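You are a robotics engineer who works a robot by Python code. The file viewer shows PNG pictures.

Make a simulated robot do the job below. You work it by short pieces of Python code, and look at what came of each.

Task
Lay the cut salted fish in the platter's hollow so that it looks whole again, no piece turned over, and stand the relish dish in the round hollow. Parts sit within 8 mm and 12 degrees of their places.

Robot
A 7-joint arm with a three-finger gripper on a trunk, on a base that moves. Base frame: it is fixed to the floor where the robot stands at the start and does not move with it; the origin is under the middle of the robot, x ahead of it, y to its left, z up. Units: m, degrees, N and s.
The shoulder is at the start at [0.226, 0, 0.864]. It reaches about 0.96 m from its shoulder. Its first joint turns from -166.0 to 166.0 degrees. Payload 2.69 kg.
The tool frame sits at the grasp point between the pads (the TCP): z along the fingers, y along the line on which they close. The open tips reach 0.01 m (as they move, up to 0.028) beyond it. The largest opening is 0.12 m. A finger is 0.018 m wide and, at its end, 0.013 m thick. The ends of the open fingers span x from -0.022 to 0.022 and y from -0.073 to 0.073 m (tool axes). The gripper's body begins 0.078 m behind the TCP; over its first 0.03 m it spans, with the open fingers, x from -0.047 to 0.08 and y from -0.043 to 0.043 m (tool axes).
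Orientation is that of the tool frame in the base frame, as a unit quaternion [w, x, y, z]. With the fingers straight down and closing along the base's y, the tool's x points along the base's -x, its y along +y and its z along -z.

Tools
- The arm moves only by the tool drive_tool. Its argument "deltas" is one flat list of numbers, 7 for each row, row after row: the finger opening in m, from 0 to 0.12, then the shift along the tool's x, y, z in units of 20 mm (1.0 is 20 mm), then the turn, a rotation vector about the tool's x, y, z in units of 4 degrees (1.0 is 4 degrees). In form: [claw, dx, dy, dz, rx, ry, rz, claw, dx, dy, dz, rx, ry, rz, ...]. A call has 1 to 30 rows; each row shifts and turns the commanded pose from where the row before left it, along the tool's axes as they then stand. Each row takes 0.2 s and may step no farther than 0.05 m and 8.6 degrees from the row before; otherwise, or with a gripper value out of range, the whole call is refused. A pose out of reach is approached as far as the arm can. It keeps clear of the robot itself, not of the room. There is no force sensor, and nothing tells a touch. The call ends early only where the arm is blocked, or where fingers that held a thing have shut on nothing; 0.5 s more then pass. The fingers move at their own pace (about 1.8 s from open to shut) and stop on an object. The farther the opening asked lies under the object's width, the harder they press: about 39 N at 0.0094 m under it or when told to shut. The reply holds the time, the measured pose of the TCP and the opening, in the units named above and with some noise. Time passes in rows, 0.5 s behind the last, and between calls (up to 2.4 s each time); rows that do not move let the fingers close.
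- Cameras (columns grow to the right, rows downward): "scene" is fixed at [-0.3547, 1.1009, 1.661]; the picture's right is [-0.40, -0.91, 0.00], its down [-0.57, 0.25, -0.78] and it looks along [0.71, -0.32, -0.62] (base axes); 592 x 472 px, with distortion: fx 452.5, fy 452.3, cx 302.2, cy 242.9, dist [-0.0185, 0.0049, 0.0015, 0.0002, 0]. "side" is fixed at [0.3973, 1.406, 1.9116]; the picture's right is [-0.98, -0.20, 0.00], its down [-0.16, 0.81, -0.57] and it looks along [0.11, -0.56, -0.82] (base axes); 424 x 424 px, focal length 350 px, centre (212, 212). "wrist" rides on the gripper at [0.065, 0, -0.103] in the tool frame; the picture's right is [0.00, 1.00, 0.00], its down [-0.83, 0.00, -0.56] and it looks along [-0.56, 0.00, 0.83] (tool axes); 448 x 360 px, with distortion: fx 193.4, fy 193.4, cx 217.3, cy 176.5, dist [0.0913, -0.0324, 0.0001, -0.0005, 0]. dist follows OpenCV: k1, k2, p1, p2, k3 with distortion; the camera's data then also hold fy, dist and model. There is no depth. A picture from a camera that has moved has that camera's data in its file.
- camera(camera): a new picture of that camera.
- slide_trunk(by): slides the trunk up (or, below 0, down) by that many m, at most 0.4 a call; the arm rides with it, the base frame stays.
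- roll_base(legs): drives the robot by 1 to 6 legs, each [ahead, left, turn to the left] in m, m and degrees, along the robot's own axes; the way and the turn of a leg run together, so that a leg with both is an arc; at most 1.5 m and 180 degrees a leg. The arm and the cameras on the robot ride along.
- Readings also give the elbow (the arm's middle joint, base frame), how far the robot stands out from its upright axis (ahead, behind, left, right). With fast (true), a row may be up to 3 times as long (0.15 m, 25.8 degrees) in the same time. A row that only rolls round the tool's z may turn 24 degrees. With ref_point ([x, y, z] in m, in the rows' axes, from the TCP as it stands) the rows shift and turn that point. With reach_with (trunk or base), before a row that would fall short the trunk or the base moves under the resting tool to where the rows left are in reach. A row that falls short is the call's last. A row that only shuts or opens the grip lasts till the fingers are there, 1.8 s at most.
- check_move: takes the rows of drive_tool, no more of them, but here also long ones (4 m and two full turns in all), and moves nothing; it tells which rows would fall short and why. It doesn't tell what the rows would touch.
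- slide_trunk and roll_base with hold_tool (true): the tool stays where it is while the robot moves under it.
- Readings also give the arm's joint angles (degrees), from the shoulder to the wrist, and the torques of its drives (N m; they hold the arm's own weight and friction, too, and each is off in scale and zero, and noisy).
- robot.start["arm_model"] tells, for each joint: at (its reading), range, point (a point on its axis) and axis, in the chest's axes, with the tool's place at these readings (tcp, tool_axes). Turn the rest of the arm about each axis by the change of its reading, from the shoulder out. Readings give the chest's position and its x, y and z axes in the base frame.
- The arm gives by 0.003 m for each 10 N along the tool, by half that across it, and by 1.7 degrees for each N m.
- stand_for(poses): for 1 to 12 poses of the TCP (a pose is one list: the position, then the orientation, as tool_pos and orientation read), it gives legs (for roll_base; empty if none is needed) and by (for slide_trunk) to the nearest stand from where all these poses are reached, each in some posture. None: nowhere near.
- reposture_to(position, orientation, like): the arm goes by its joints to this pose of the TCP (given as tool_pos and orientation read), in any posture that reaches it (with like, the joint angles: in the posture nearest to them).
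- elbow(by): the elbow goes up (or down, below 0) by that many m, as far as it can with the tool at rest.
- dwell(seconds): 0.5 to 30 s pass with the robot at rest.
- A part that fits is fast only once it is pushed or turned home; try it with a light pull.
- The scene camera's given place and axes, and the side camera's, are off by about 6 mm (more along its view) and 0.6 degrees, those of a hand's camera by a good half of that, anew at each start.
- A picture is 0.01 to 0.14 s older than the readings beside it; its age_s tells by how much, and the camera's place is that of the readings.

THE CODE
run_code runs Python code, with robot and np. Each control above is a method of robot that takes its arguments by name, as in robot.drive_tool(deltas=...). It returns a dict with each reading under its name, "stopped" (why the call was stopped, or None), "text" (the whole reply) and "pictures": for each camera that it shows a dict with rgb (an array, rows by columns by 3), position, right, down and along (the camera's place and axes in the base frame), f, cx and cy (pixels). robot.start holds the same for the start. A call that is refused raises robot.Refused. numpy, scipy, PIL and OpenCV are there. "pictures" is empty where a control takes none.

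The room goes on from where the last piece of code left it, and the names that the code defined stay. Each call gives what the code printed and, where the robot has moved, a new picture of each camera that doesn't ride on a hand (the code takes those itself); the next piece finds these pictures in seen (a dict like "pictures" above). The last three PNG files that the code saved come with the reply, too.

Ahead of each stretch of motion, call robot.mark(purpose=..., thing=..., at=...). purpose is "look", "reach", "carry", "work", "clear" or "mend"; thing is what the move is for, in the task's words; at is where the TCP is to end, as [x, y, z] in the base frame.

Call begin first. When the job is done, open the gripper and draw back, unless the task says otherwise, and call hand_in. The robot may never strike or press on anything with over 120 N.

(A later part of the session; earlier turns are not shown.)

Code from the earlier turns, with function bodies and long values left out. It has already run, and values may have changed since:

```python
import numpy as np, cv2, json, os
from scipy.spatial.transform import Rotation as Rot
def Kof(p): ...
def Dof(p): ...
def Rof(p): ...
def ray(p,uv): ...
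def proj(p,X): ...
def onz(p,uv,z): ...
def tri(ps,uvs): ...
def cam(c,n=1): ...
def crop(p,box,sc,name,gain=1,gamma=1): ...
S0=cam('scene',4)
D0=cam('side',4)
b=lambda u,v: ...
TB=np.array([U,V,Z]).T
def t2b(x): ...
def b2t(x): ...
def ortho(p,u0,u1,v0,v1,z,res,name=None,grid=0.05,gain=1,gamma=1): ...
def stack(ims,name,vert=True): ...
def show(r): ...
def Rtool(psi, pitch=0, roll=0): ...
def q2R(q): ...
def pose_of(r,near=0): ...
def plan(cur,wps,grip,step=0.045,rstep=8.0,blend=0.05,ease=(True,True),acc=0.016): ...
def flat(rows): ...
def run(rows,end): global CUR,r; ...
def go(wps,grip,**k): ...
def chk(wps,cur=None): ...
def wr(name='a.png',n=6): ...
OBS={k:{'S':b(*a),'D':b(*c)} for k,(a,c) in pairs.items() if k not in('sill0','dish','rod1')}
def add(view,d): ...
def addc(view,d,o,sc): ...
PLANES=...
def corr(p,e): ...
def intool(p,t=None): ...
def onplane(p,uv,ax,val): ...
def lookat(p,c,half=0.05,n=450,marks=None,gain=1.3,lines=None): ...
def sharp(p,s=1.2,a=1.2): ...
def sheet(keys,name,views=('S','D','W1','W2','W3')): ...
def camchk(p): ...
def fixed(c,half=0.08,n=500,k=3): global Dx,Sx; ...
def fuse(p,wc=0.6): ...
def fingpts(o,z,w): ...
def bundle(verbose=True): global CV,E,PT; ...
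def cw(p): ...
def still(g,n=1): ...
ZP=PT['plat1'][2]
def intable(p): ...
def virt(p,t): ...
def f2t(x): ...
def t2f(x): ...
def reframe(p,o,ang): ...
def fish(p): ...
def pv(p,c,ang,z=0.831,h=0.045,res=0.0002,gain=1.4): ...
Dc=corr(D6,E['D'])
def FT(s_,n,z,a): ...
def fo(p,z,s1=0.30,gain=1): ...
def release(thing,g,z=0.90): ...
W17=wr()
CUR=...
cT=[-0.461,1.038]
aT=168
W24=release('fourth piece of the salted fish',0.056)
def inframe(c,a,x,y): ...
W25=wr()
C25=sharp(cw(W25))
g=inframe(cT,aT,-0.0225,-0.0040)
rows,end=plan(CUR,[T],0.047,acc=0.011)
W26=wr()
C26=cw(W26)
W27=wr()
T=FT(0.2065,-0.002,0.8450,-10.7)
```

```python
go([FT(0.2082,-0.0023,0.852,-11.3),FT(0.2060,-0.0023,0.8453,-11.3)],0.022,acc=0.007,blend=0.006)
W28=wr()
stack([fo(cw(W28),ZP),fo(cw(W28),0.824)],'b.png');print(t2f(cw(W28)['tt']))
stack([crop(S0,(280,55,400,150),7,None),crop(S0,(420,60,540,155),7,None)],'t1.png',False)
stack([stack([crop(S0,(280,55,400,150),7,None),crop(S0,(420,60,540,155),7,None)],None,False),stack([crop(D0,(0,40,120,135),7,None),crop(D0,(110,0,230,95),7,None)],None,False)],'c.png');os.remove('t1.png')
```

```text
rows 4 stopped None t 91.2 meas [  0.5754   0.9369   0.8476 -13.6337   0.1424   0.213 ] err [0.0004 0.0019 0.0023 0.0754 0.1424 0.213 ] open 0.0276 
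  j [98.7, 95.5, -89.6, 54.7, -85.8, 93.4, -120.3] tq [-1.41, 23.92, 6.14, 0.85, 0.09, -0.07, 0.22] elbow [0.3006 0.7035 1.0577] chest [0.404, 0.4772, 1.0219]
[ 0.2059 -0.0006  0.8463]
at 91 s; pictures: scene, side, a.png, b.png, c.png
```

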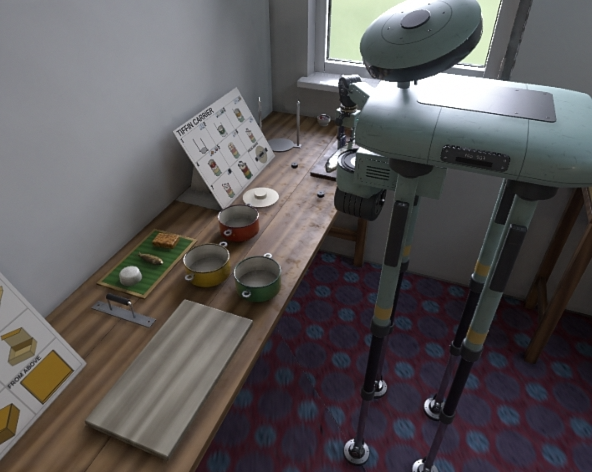

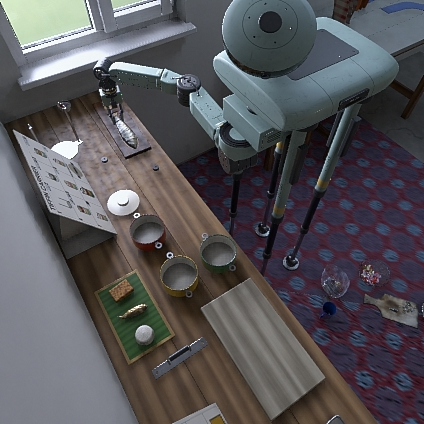

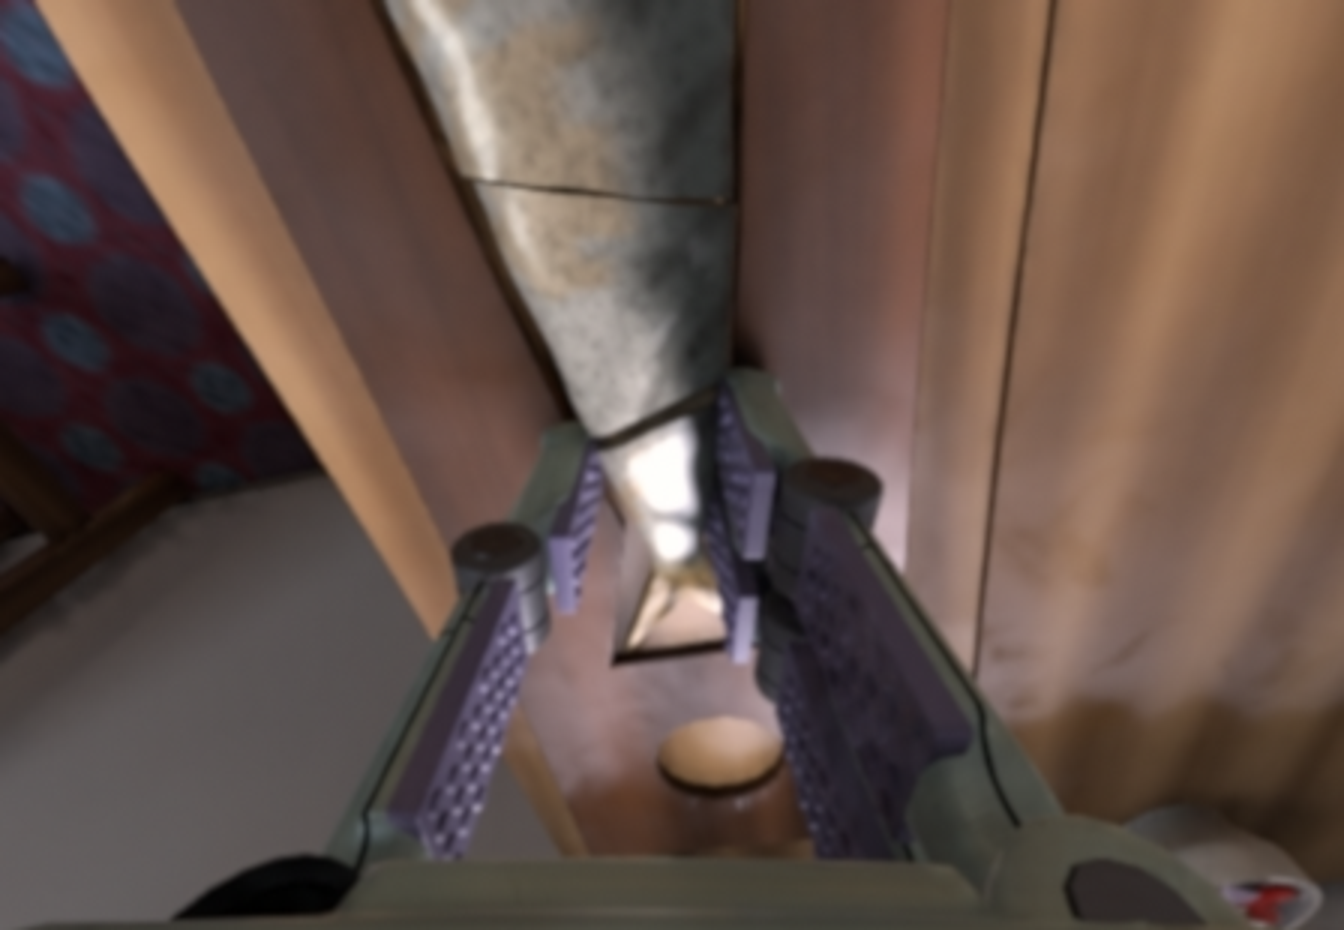

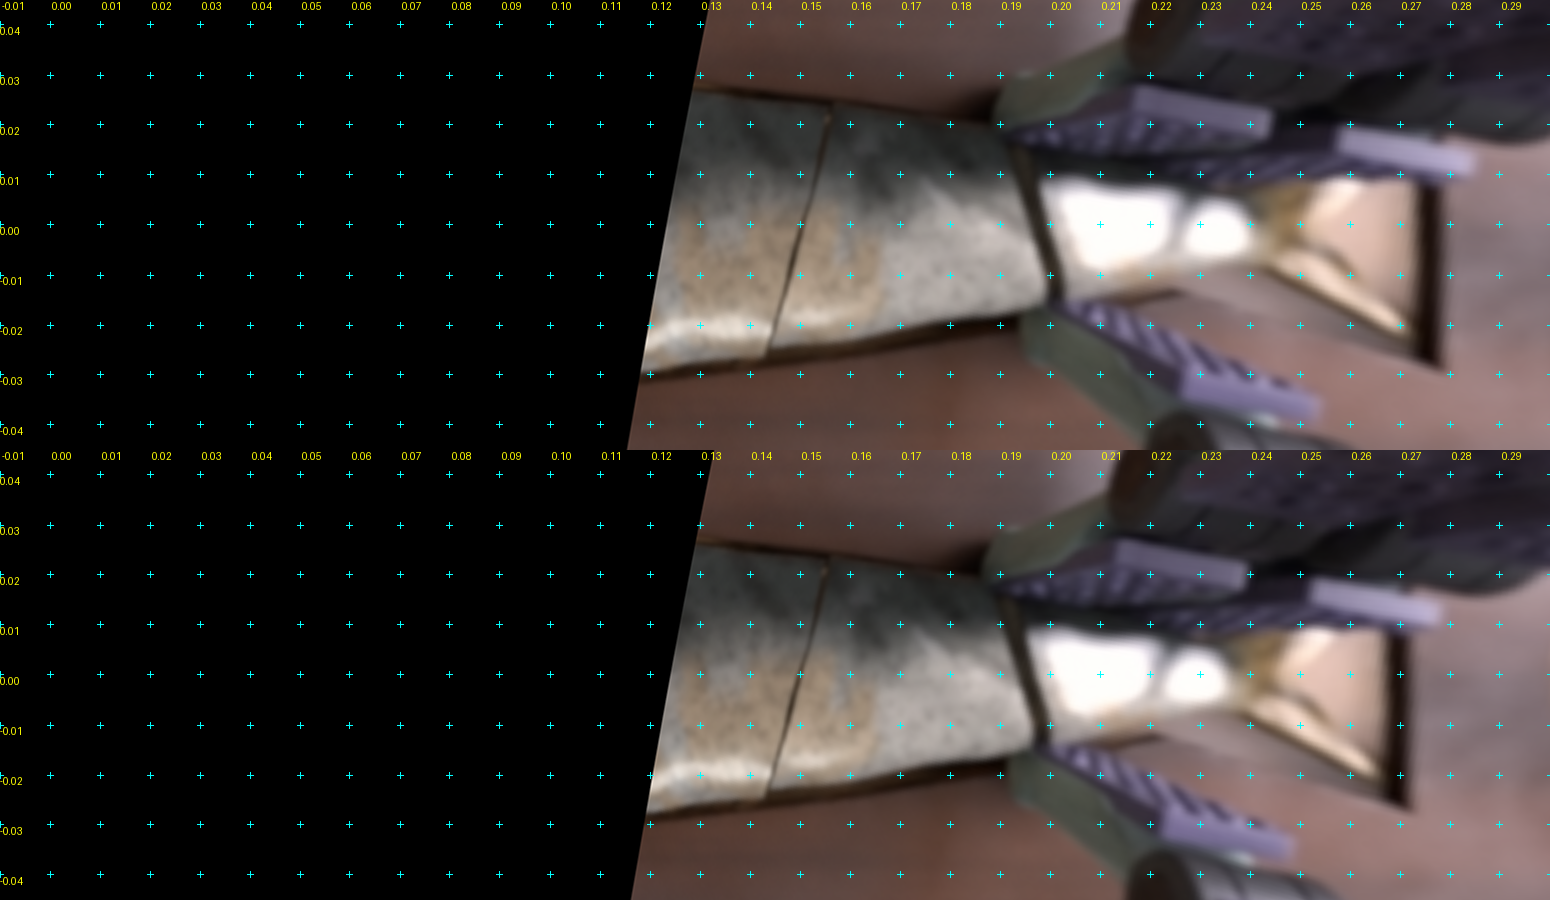

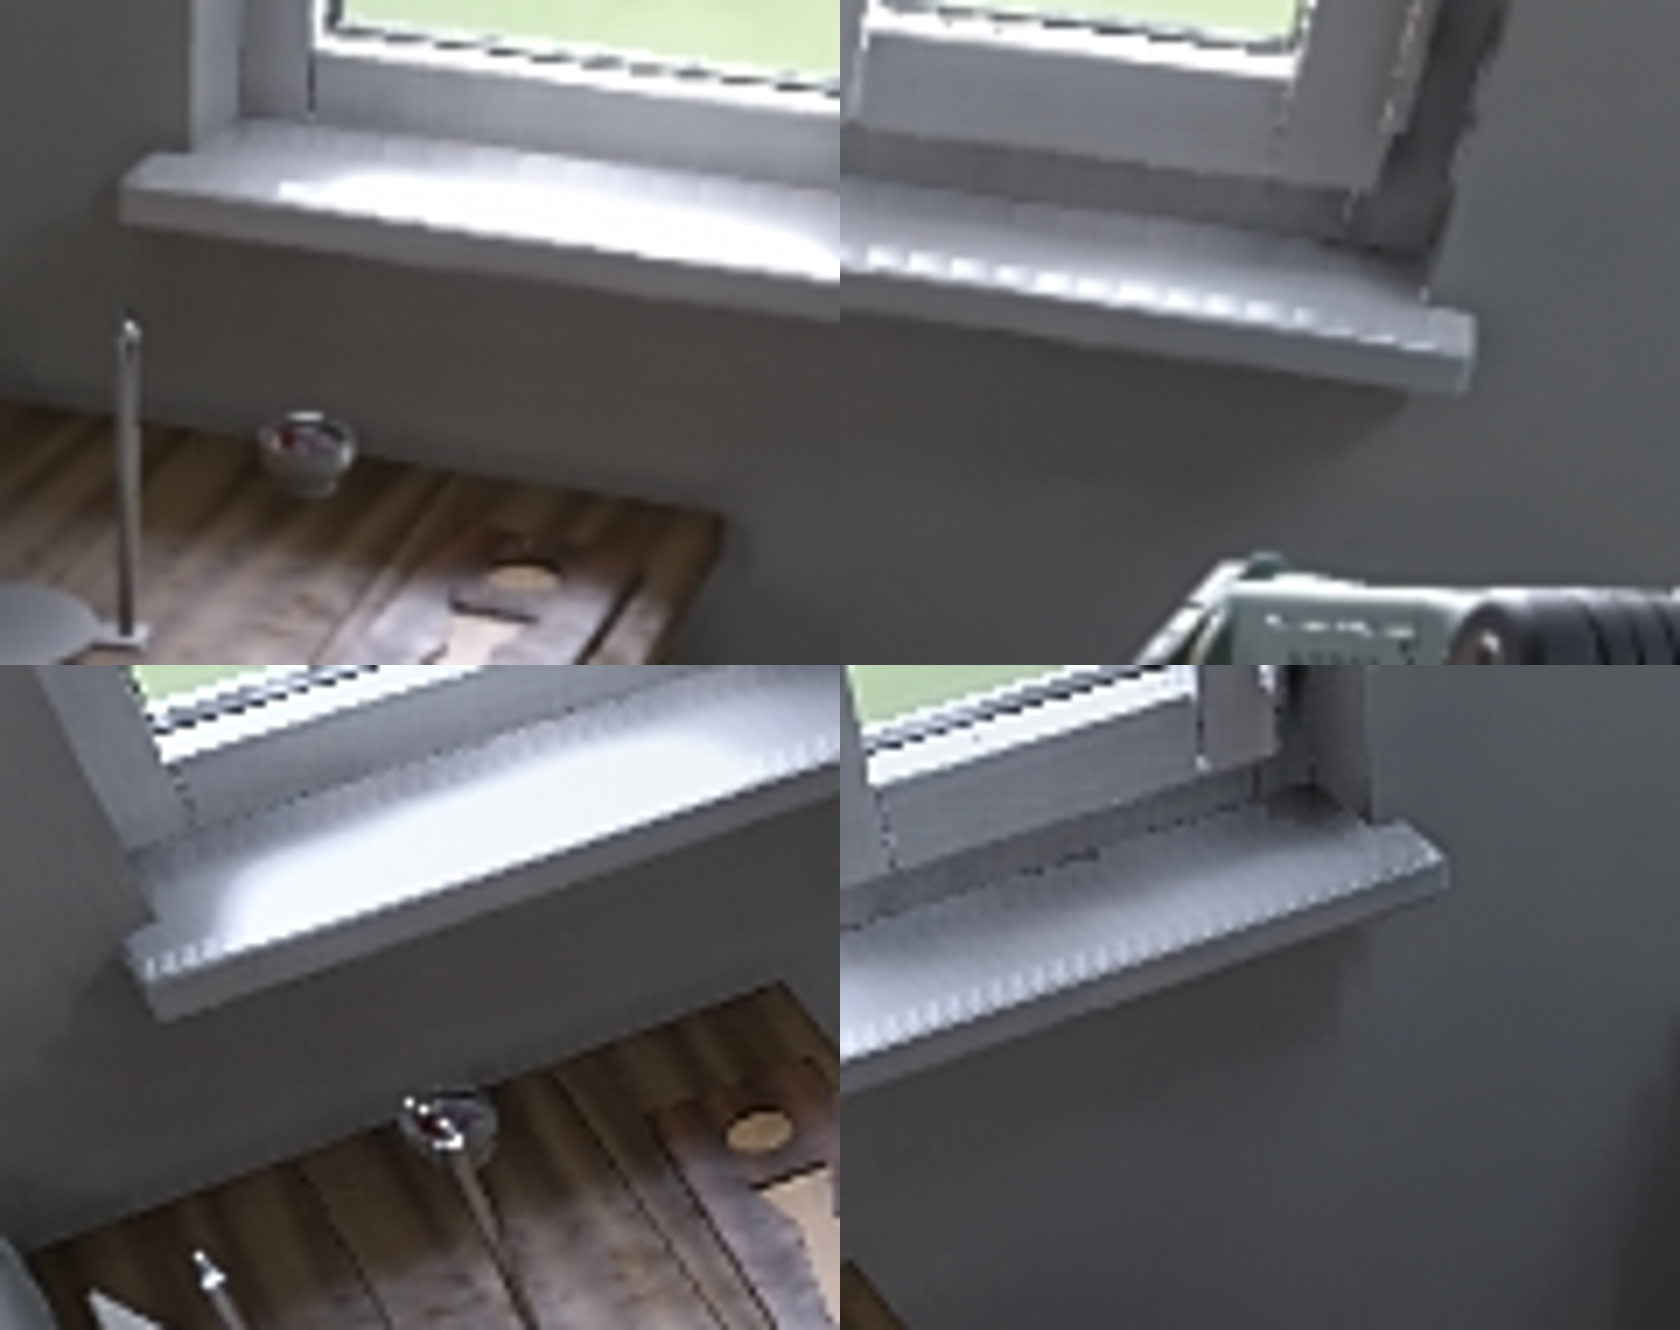

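```python
S28=cam('scene',4);D28=cam('side',4)
addc('S',{'sl_b':(122,223),'sl_t':(124,184),'sl_w':(152,154),'sl_r':(192,155),'rod1':(129,320)},(280,55),7)
addc('S',{'sr_b':(1468-840,395),'sr_t':(1473-840,352),'sr_w':(1476-840,313),'sr_r':(1425-840,306)},(420,60),7)
addc('D',{'sl_b':(165,1022-665),'sl_t':(143,982-665),'sl_w':(123,940-665),'sl_r':(160,926-665)},(0,40),7)
addc('D',{'sr_b':(1447-840,886-665),'sr_t':(1447-840,856-665),'sr_w':(1402-840,818-665),'sr_r':(1372-840,827-665)},(110,0),7)
OBS.pop('sill',None)
PLANES['sb']=['sl_b','sr_b'];PLANES['st']=['sl_t','sr_t','sl_w','sr_w','sl_r','sr_r']
bundle(['sl','sr','tab','plat','ht'])
Sc,Dc0=CV['S'],CV['D']
rimS=(np.array([308,435])+.5)/7-.5+[280,55];rimD=(np.array([447,1122-665])+.5)/7-.5+[0,40]
X,e=tri([Sc,Dc0,cw(W27)],[rimS,rimD,b(1178,840)]);print('rim',b2t(X),e)
print('foot',b2t(onz(cw(W27),[b(1112,778),b(1067,782),b(1115,749)],0.803)))
print('rod foot',b2t(onz(cw(W17),[b(1275,493)],0.807)))
def circ(c,rad,z): a=np.linspace(0,2*np.pi,40);return np.c_[c[0]+rad*np.cos(a),c[1]+rad*np.sin(a),np.full(40,z)]
cd=b2t(X)
L=[circ(cd,0.029,cd[2]),circ(cd,0.019,0.803)]
stack([stack([lookat(p,[cd[0],cd[1],0.82],0.06,400,lines=l,gain=1.8) for p in(Sc,Dc0,cw(W27),cw(W28))],None,False) for l in(None,L)],'a.png')
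stack([ortho(fish(corr(p,E['D'])),-0.05,0.42,-0.08,0.08,ZP,0.0004,grid=0.05) for p in(D0,D28)]+[ortho(fish(cw(W27)),-0.05,0.42,-0.08,0.08,ZP,0.0004,grid=0.01)],'b.png')
crop(W24,(0,0,448,360),3,'c.png')
```

```text
cost 59.18201446330117 {'S': array([-0.004 ,  0.0054, -0.0205, -0.0016,  0.0177,  0.0077]), 'D': array([-0.0007, -0.0019, -0.0064, -0.0019,  0.0016,  0.0009]), 'W': array([-0.0009, -0.0005,  0.0004, -0.0011, -0.0007, -0.0053])} tips [ 0.9018 -0.034 ] [0.0077 0.0191 0.0232] fing rms 0.4488790652889441
plat1 [0.3513 1.0081 0.817 ] {'S': [-0.2, 0.2], 'D': [-0.0, -0.1], 'W7': [-0.0, 0.0]}
plat2 [0.3463 0.885  0.8169] {'S': [0.2, -0.1], 'D': [0.4, -0.3], 'W6': [0.3, -0.0], 'W7': [-0.1, -0.0]}
tabcorner [0.8679 0.8451 0.8027] {'S': [0.1, -0.2], 'D': [0.0, 0.2]}
ht1 [0.6491 0.9056 0.8169] {'W6': [0.2, -0.3], 'W7': [-0.1, 0.2]}
ht2 [0.6507 0.9626 0.8169] {'W6': [0.1, -0.1], 'W7': [-0.1, 0.1]}
sl_b [0.827  1.246  0.9533] {'S': [-0.0, 0.1], 'D': [-0.0, -0.0]}
sl_t [0.8293 1.246  0.9804] {'S': [-0.1, -0.6], 'D': [0.2, 0.1]}
sl_w [0.8804 1.2454 0.9806] {'S': [0.1, 0.2], 'D': [-0.1, 0.0]}
sl_r [0.8848 1.2205 0.9806] {'S': [-0.1, 0.4], 'D': [-0.0, -0.3]}
sr_b [0.8332 0.3459 0.9533] {'S': [-0.0, -0.0], 'D': [0.0, -0.0]}
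sr_t [0.825  0.3504 0.9806] {'S': [0.0, 0.1], 'D': [-0.1, -0.1]}
sr_w [0.8888 0.3498 0.9805] {'S': [-0.0, -0.1], 'D': [0.1, -0.0]}
sr_r [0.8885 0.377  0.9806] {'S': [0.1, -0.0], 'D': [-0.1, 0.2]}
rim [0.8074 1.1119 0.836 ] [array([-0.5,  0.7]), array([ 0. , -0.8]), array([-0. ,  0.3])]
foot [[0.8133 1.1078 0.803 ]
 [0.8133 1.0883 0.803 ]
 [0.7905 1.105  0.803 ]]
rod foot [[0.5632 1.1388 0.807 ]]
at 91 s; pictures: a.png, b.png, c.png
```

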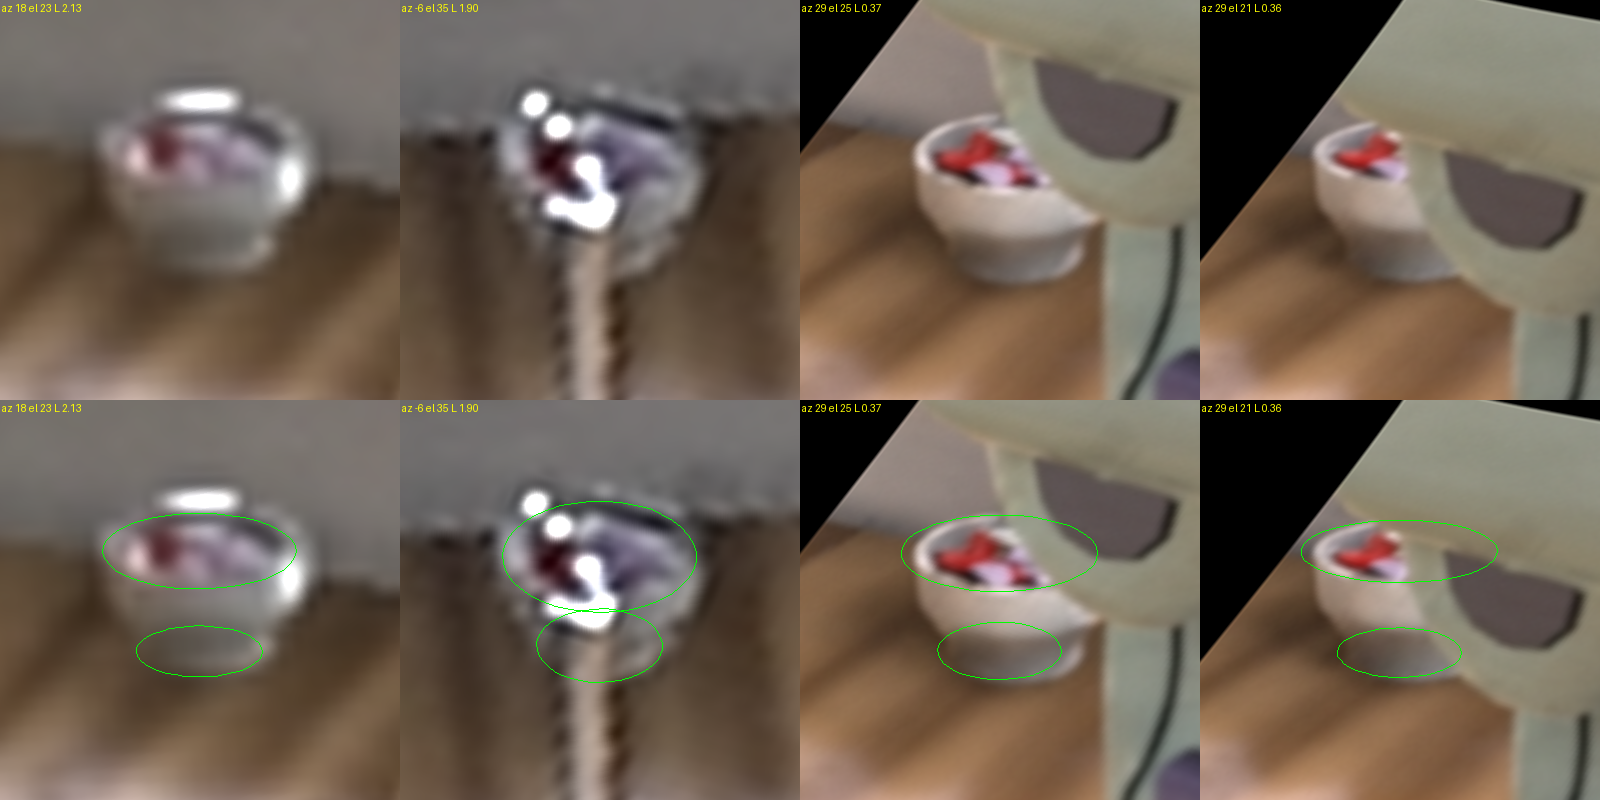

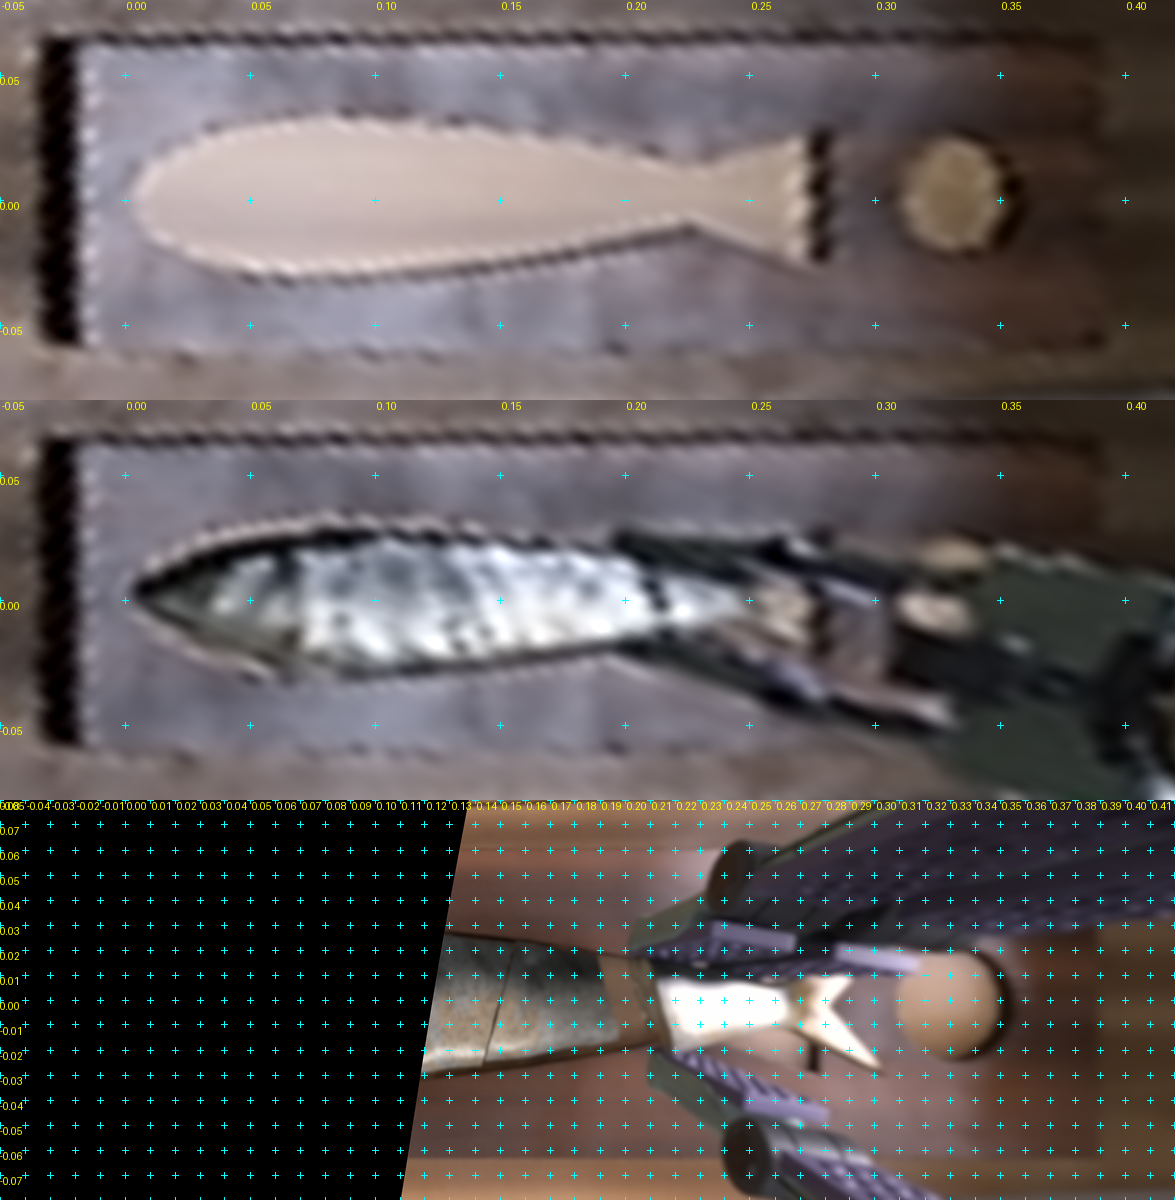

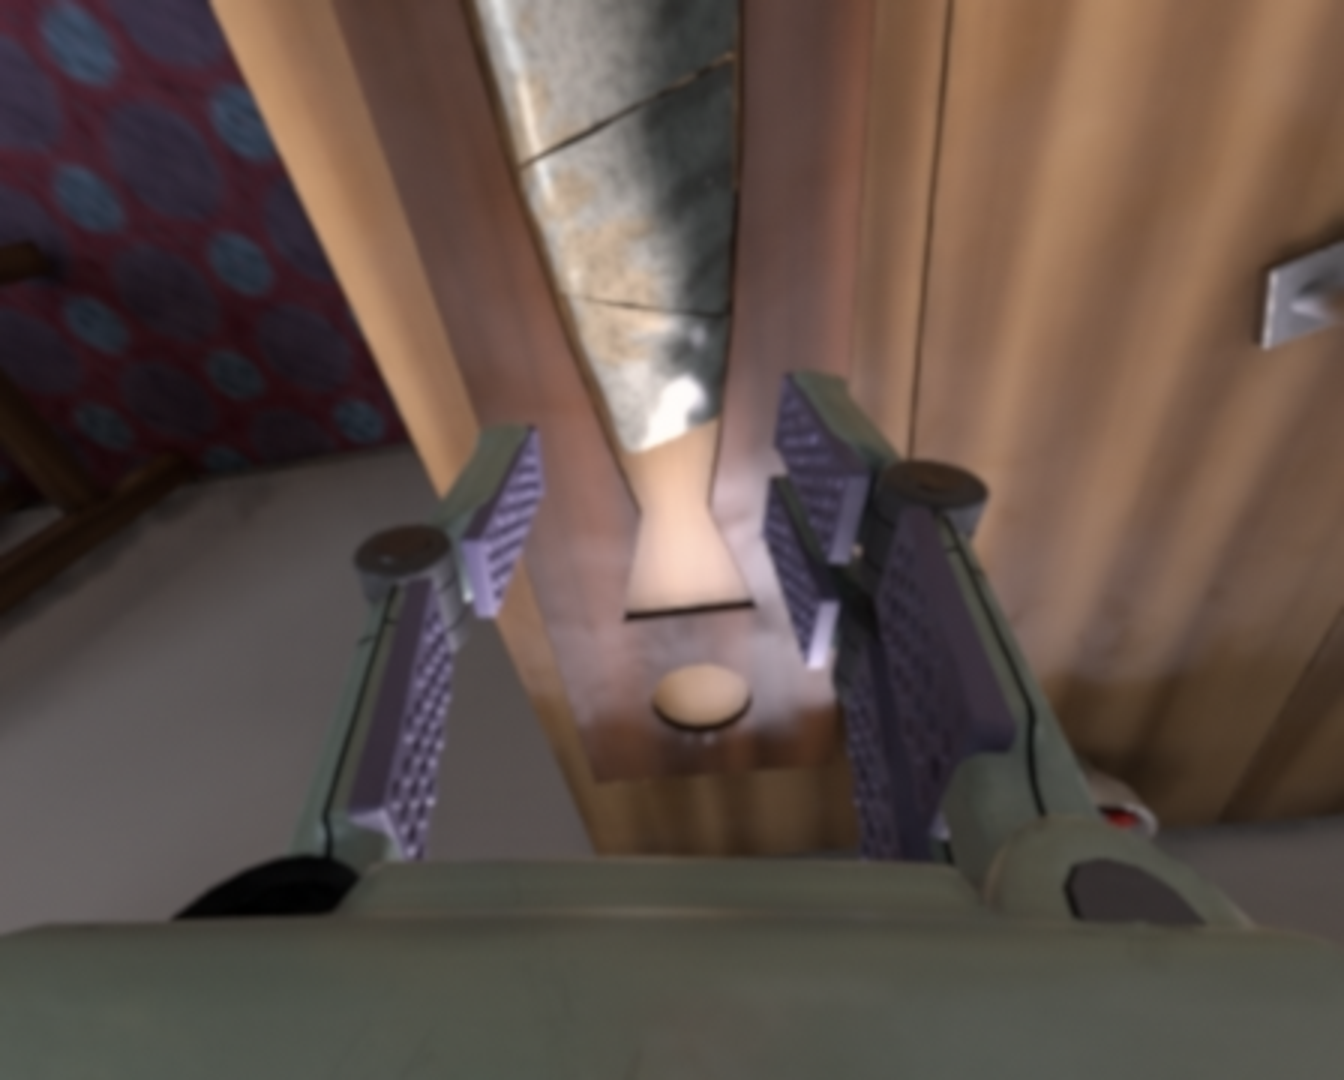

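```python
E['W']=np.array([-0.001,0,-0.0003,-0.0014,-0.0004,-0.0052])
go([FT(0.2050,-0.0028,0.8453,-11.3)],0.022)
W29=release('tail piece of the salted fish',0.05,z=0.895)
crop(W29,(0,0,448,310),3,'a.png')
def pose7(t):
    q=Rot.from_matrix(TB@Rtool(*np.r_[t,0,0][3:6])).as_quat();return [float(x) for x in(*t2b(t[:3]),q[3],*q[:3])]
print(robot.stand_for(poses=[pose7([0.803,1.108,0.844,0,28]),pose7([0.765,1.108,0.885,0,28]),pose7([0.695,0.932,0.853,0,28])])['text'])
```

```text
rows 1 stopped None t 91.8 meas [  0.5737   0.9361   0.8459 -13.6336   0.1991   0.1134] err [-0.0003  0.0015  0.0006  0.0754  0.1991  0.1134] open 0.0276 
  j [98.9, 95.5, -89.6, 55.1, -85.8, 93.4, -120.2] tq [-1.35, 22.62, 5.86, 1.16, 0.39, 0.34, 0.2] elbow [0.2999 0.703  1.0546] chest [0.4041, 0.4772, 1.0218]
rows 4 stopped None t 93.5 meas [  0.5737   0.9364   0.8945 -13.6336   0.1991   0.1134] err [-0.0003  0.0018 -0.0005  0.0754  0.1991  0.1134] open 0.0496 
  j [98.0, 99.3, -87.8, 52.9, -84.0, 97.1, -121.2] tq [-1.86, 24.7, 6.54, 0.54, 0.07, -0.1, 0.22] elbow [0.2986 0.7107 1.0799] chest [0.4042, 0.4772, 1.0218]
legs: [[0.15, -0.225, 0.0]]
by: 0.0
at 93 s; pictures: scene, side, c.png, a.png
```

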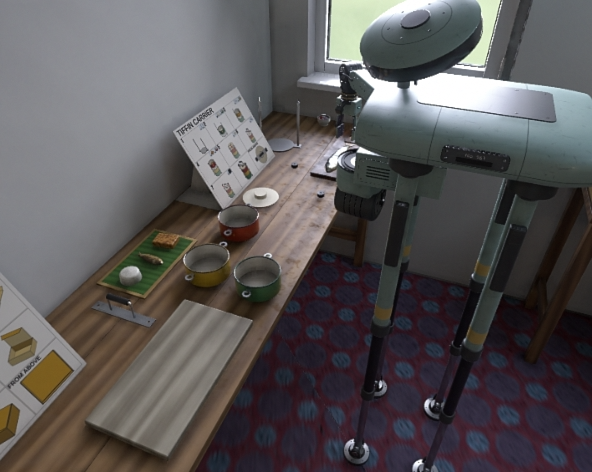

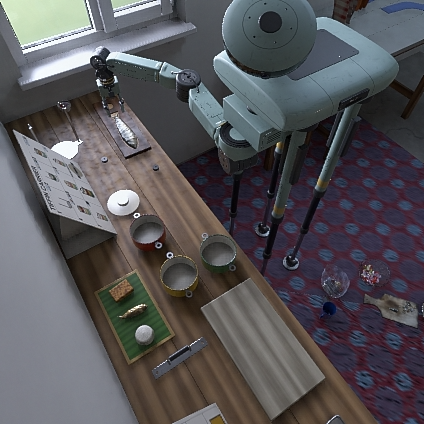

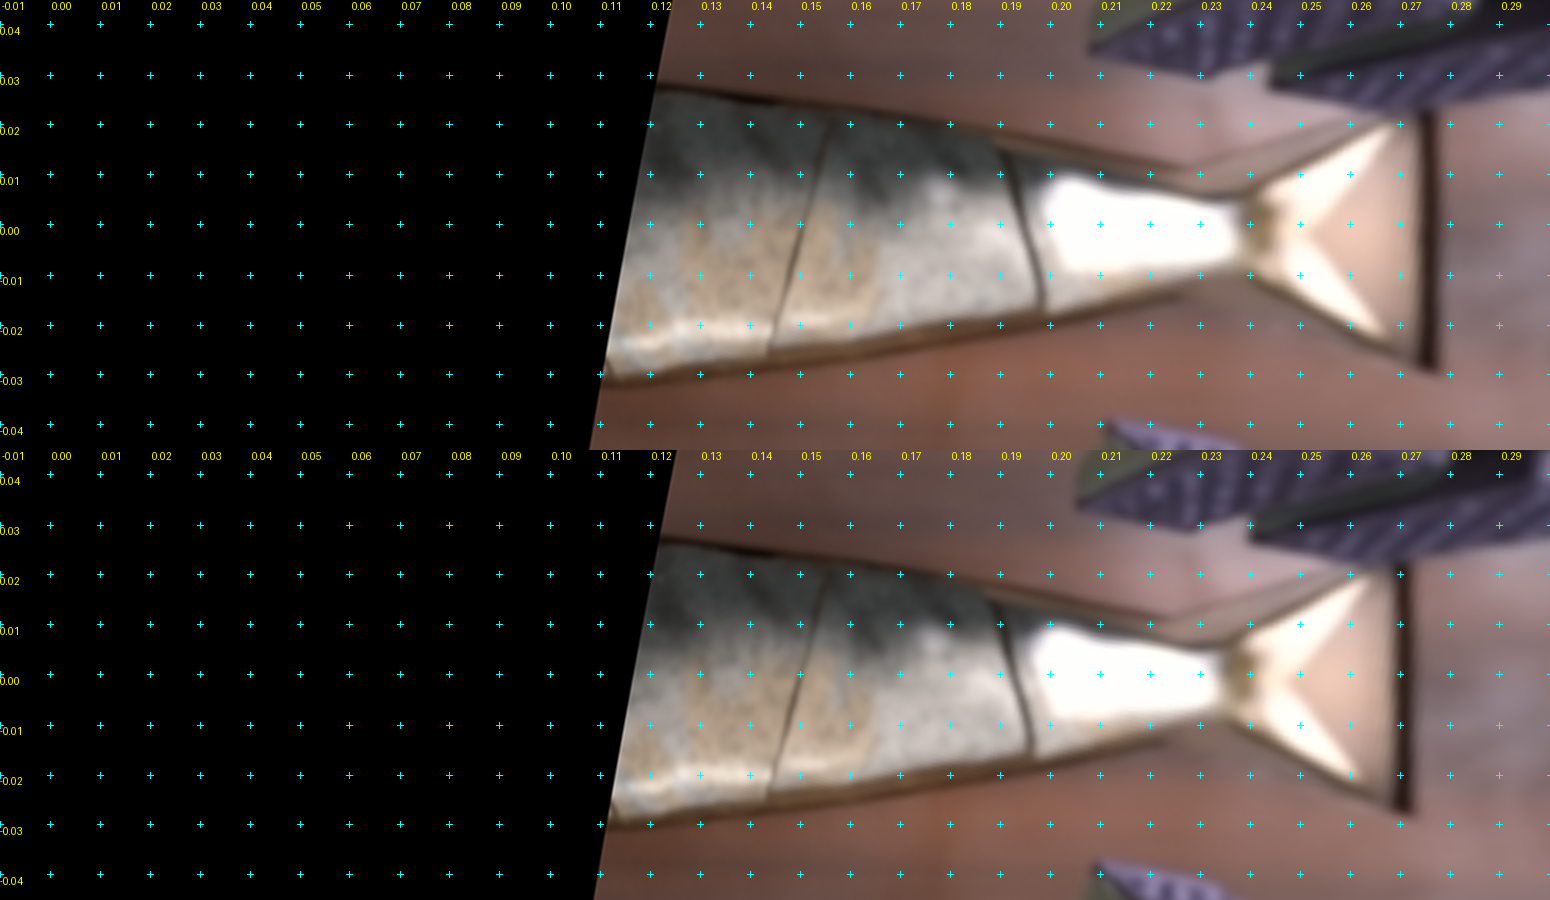

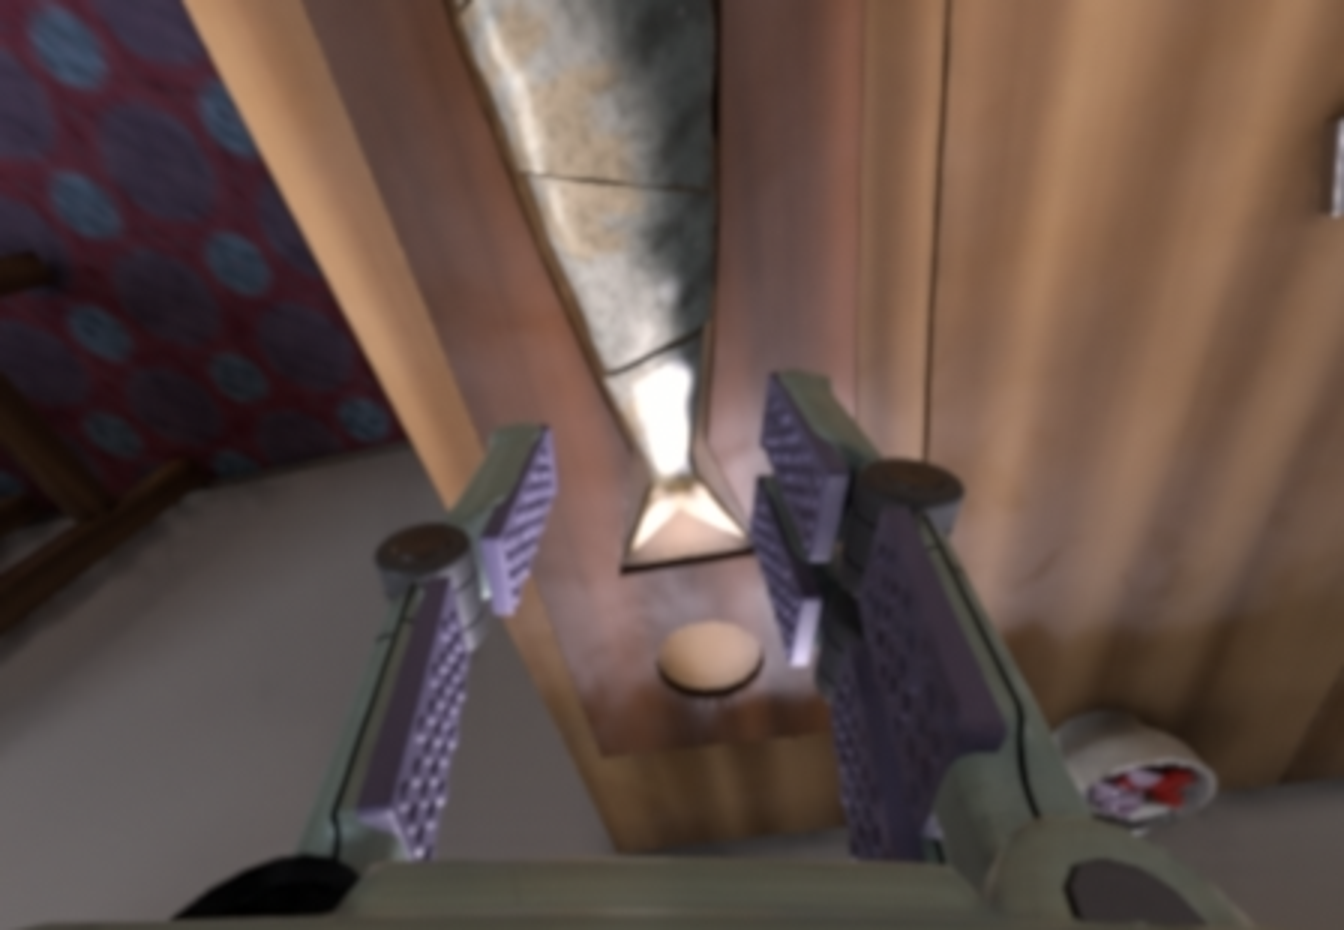

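```python
robot.mark(purpose='reach',thing='relish dish',at=t2b([0.803,1.108,0.844]).tolist())
r=robot.roll_base(legs=[[0,-0.25,0]],hold_tool=True);show(r)
m=pose_of(r,CUR[3]);print(m,m-CUR,b2t(r['elbow']))
CUR=m.copy()
W30=wr();C30=fuse(W30,0);print(C30['tt'])
CUR[:3]=C30['tt']
stack([fo(cw(W30),ZP)],'c.png')
chk([[0.70,1.04,0.90,-4,18],[0.765,1.108,0.885,0,28],[0.803,1.108,0.844,0,28],[0.78,1.10,0.875,0,28],[0.695,0.932,0.885,0,28],[0.695,0.932,0.853,0,28]])
cd=np.array([0.809,1.1075,0.836])
L=[circ(cd,0.029,cd[2]),circ(cd,0.020,0.803)]
stack([stack([lookat(p,[cd[0],cd[1],0.82],0.06,400,lines=l,gain=1.8) for p in(cw(W27),cw(W29),cw(W30))],None,False) for l in(None,L)],'b.png')
```

```text
{'stopped': None, 'time_s': 99.0, 'tool_pos': [1.0705, 0.2432, 0.8945], 'orientation': [0.003, 0.495, 0.869, -0.001], 'opening': 0.0496, 'joint angles': [119.0, 101.1, -80.5, 113.9, -76.2, 94.0, -80.3], 'joint torques': [-1.08, 14.8, 8.13, -0.75, 0.15, -0.21, 0.18], 'elbow': [0.7737, 0.0368, 1.0987], 'trunk travel left (down, up)': [-0.599, 0.014], 'robot x, y, heading': [0.4853, 0.2133, 44.0], 'stands out': [0.489, 0.306, 0.306, 0.433], 'chest position': [0.5768, 0.2997, 1.0224]}
tcp table [0.5736 0.936  0.8945]
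[  0.5736   0.936    0.8945 -13.6336   0.3554   0.0706] [-0.0003  0.0014 -0.0005  0.0754  0.3554  0.0706] [0.514  0.5794 1.0987]
[0.573  0.9358 0.8944]
5 every row is in reach
at 99 s; pictures: scene, side, a.png, c.png, b.png
```

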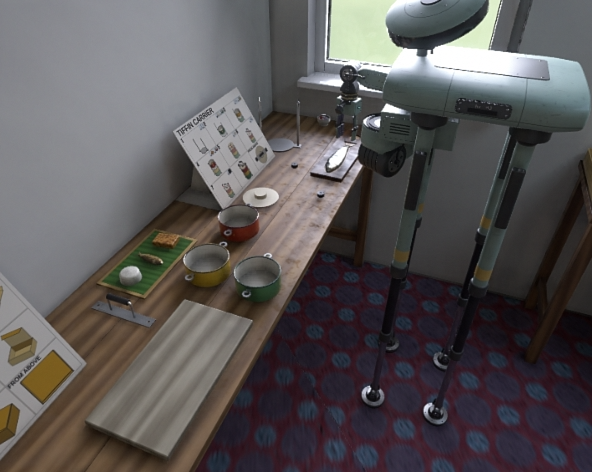

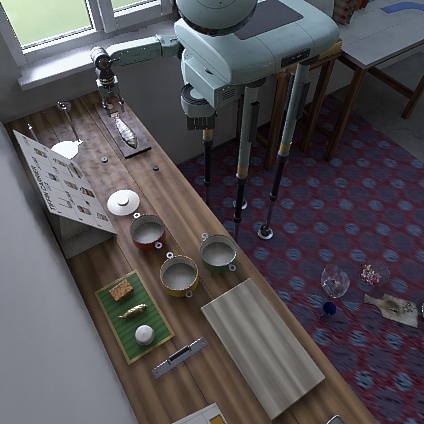

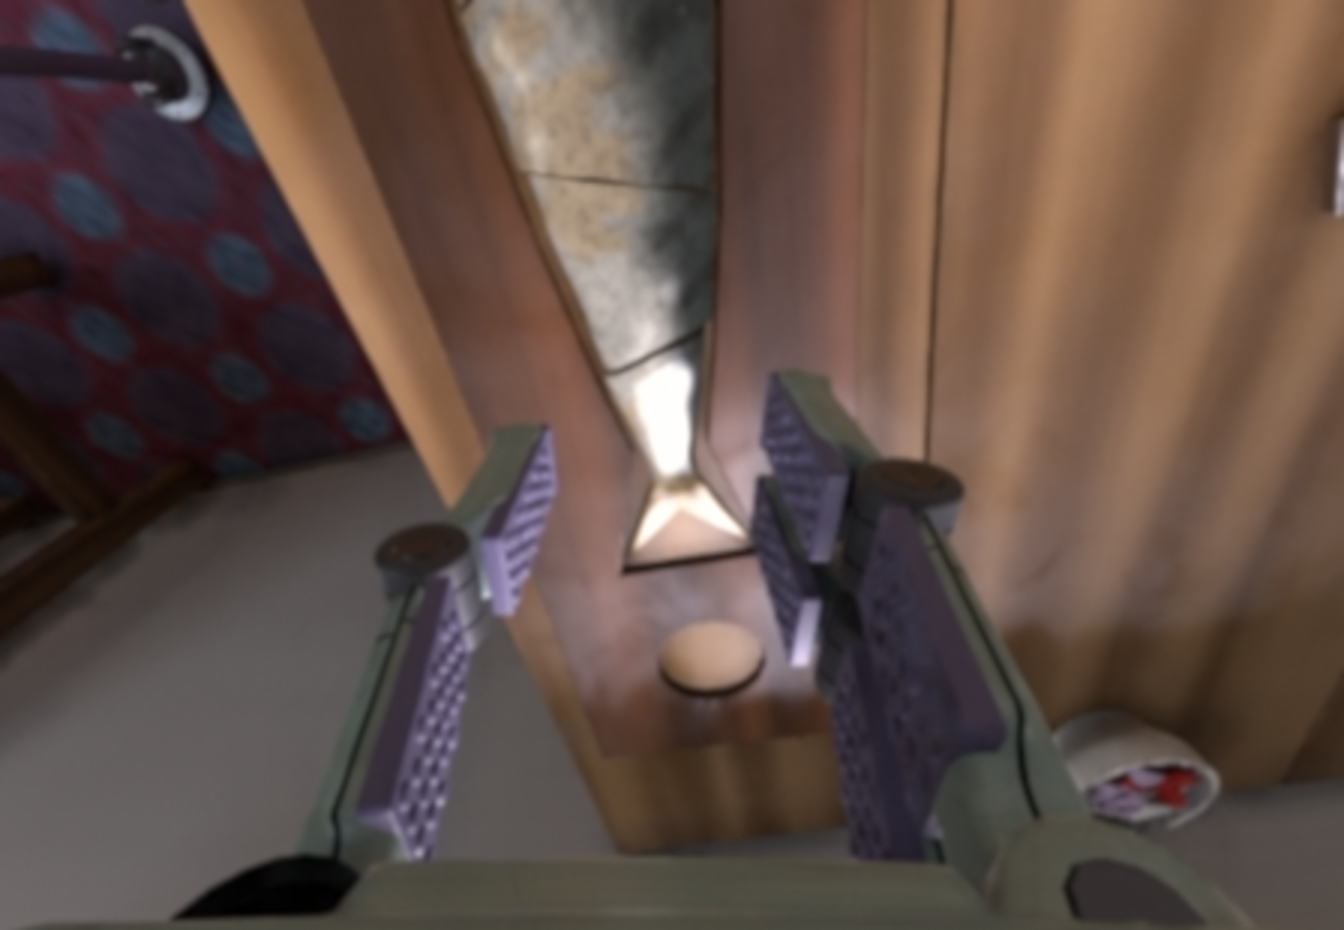

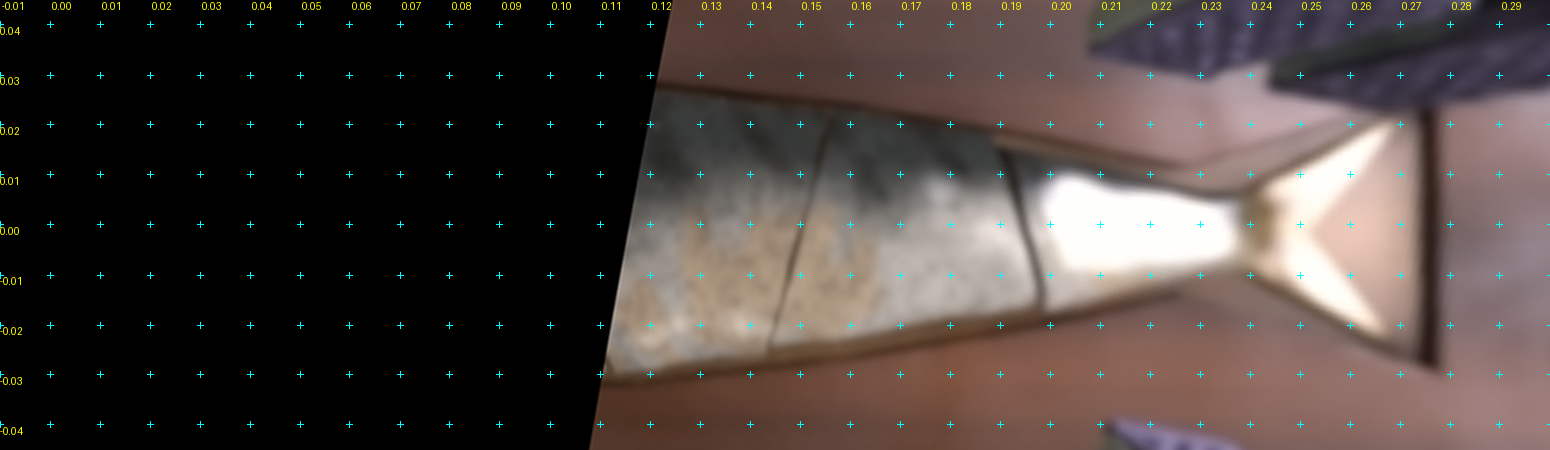

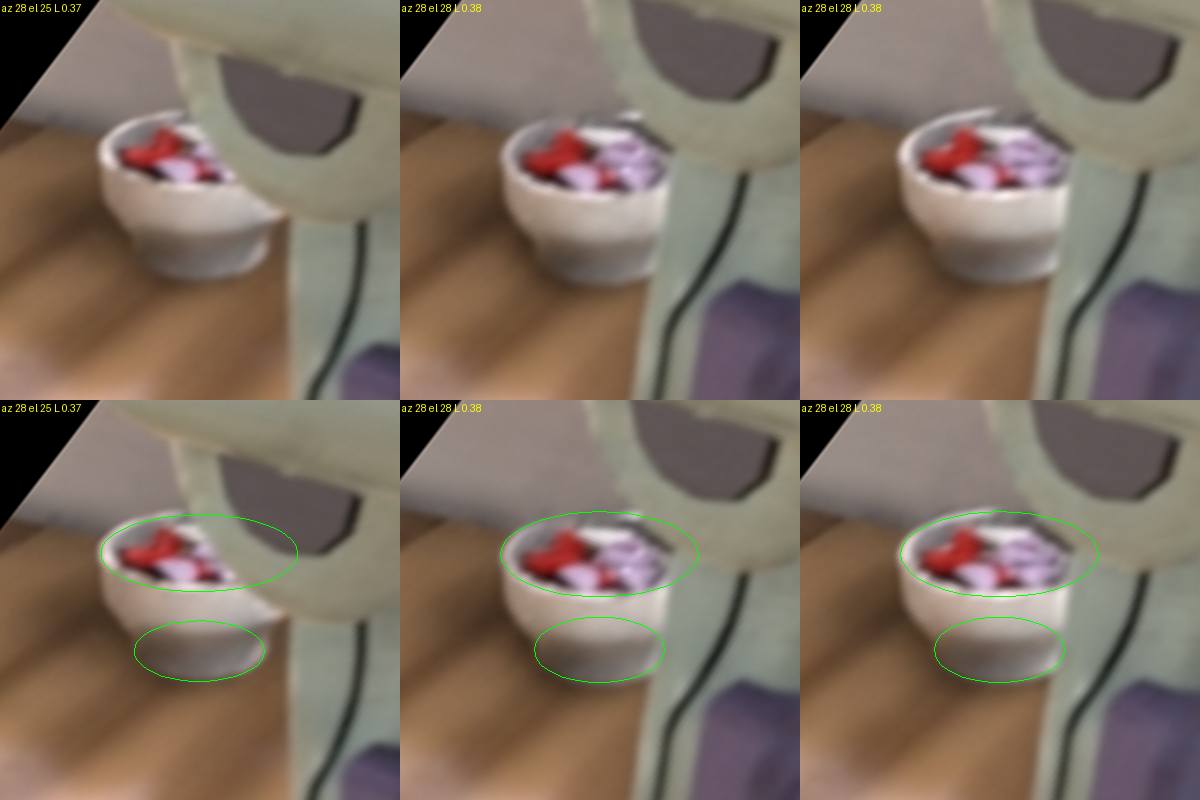

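```python
robot.mark(purpose='reach',thing='relish dish',at=t2b([0.802,1.1075,0.844]).tolist())
go([[0.70,1.04,0.897,-4,20],[0.772,1.1075,0.876,0,28]],0.082,blend=0.06)
W31=wr()
C31=cw(W31);print(C31['tt'])
fx=fixed([0.78,1.1,0.93],0.17,600)
stack([stack([lookat(C31,[cd[0],cd[1],0.82],0.06,600,lines=L,gain=1.4),ortho(C31,0.75,0.87,1.05,1.17,0.836,0.0002,grid=0.01,gain=1.4)],None,False),stack(fx,None,False)],'b.png')
```

```text
rows 9 stopped None t 101.2 meas [ 0.7722  1.1079  0.8761  0.0486 27.4292 -0.1355] err [ 0.0002  0.0004  0.0001  0.0486 -0.5708 -0.1355] open 0.0816 
  j [88.0, 101.9, -95.9, 74.9, -103.9, 81.4, -101.6] tq [-0.6, 22.5, 8.09, -0.34, -0.71, -0.49, 0.28] elbow [0.5422 0.7678 1.0935] chest [0.5766, 0.2999, 1.0224]
[0.7719 1.108  0.876 ]
at 101 s; pictures: scene, side, a.png, b.png
```

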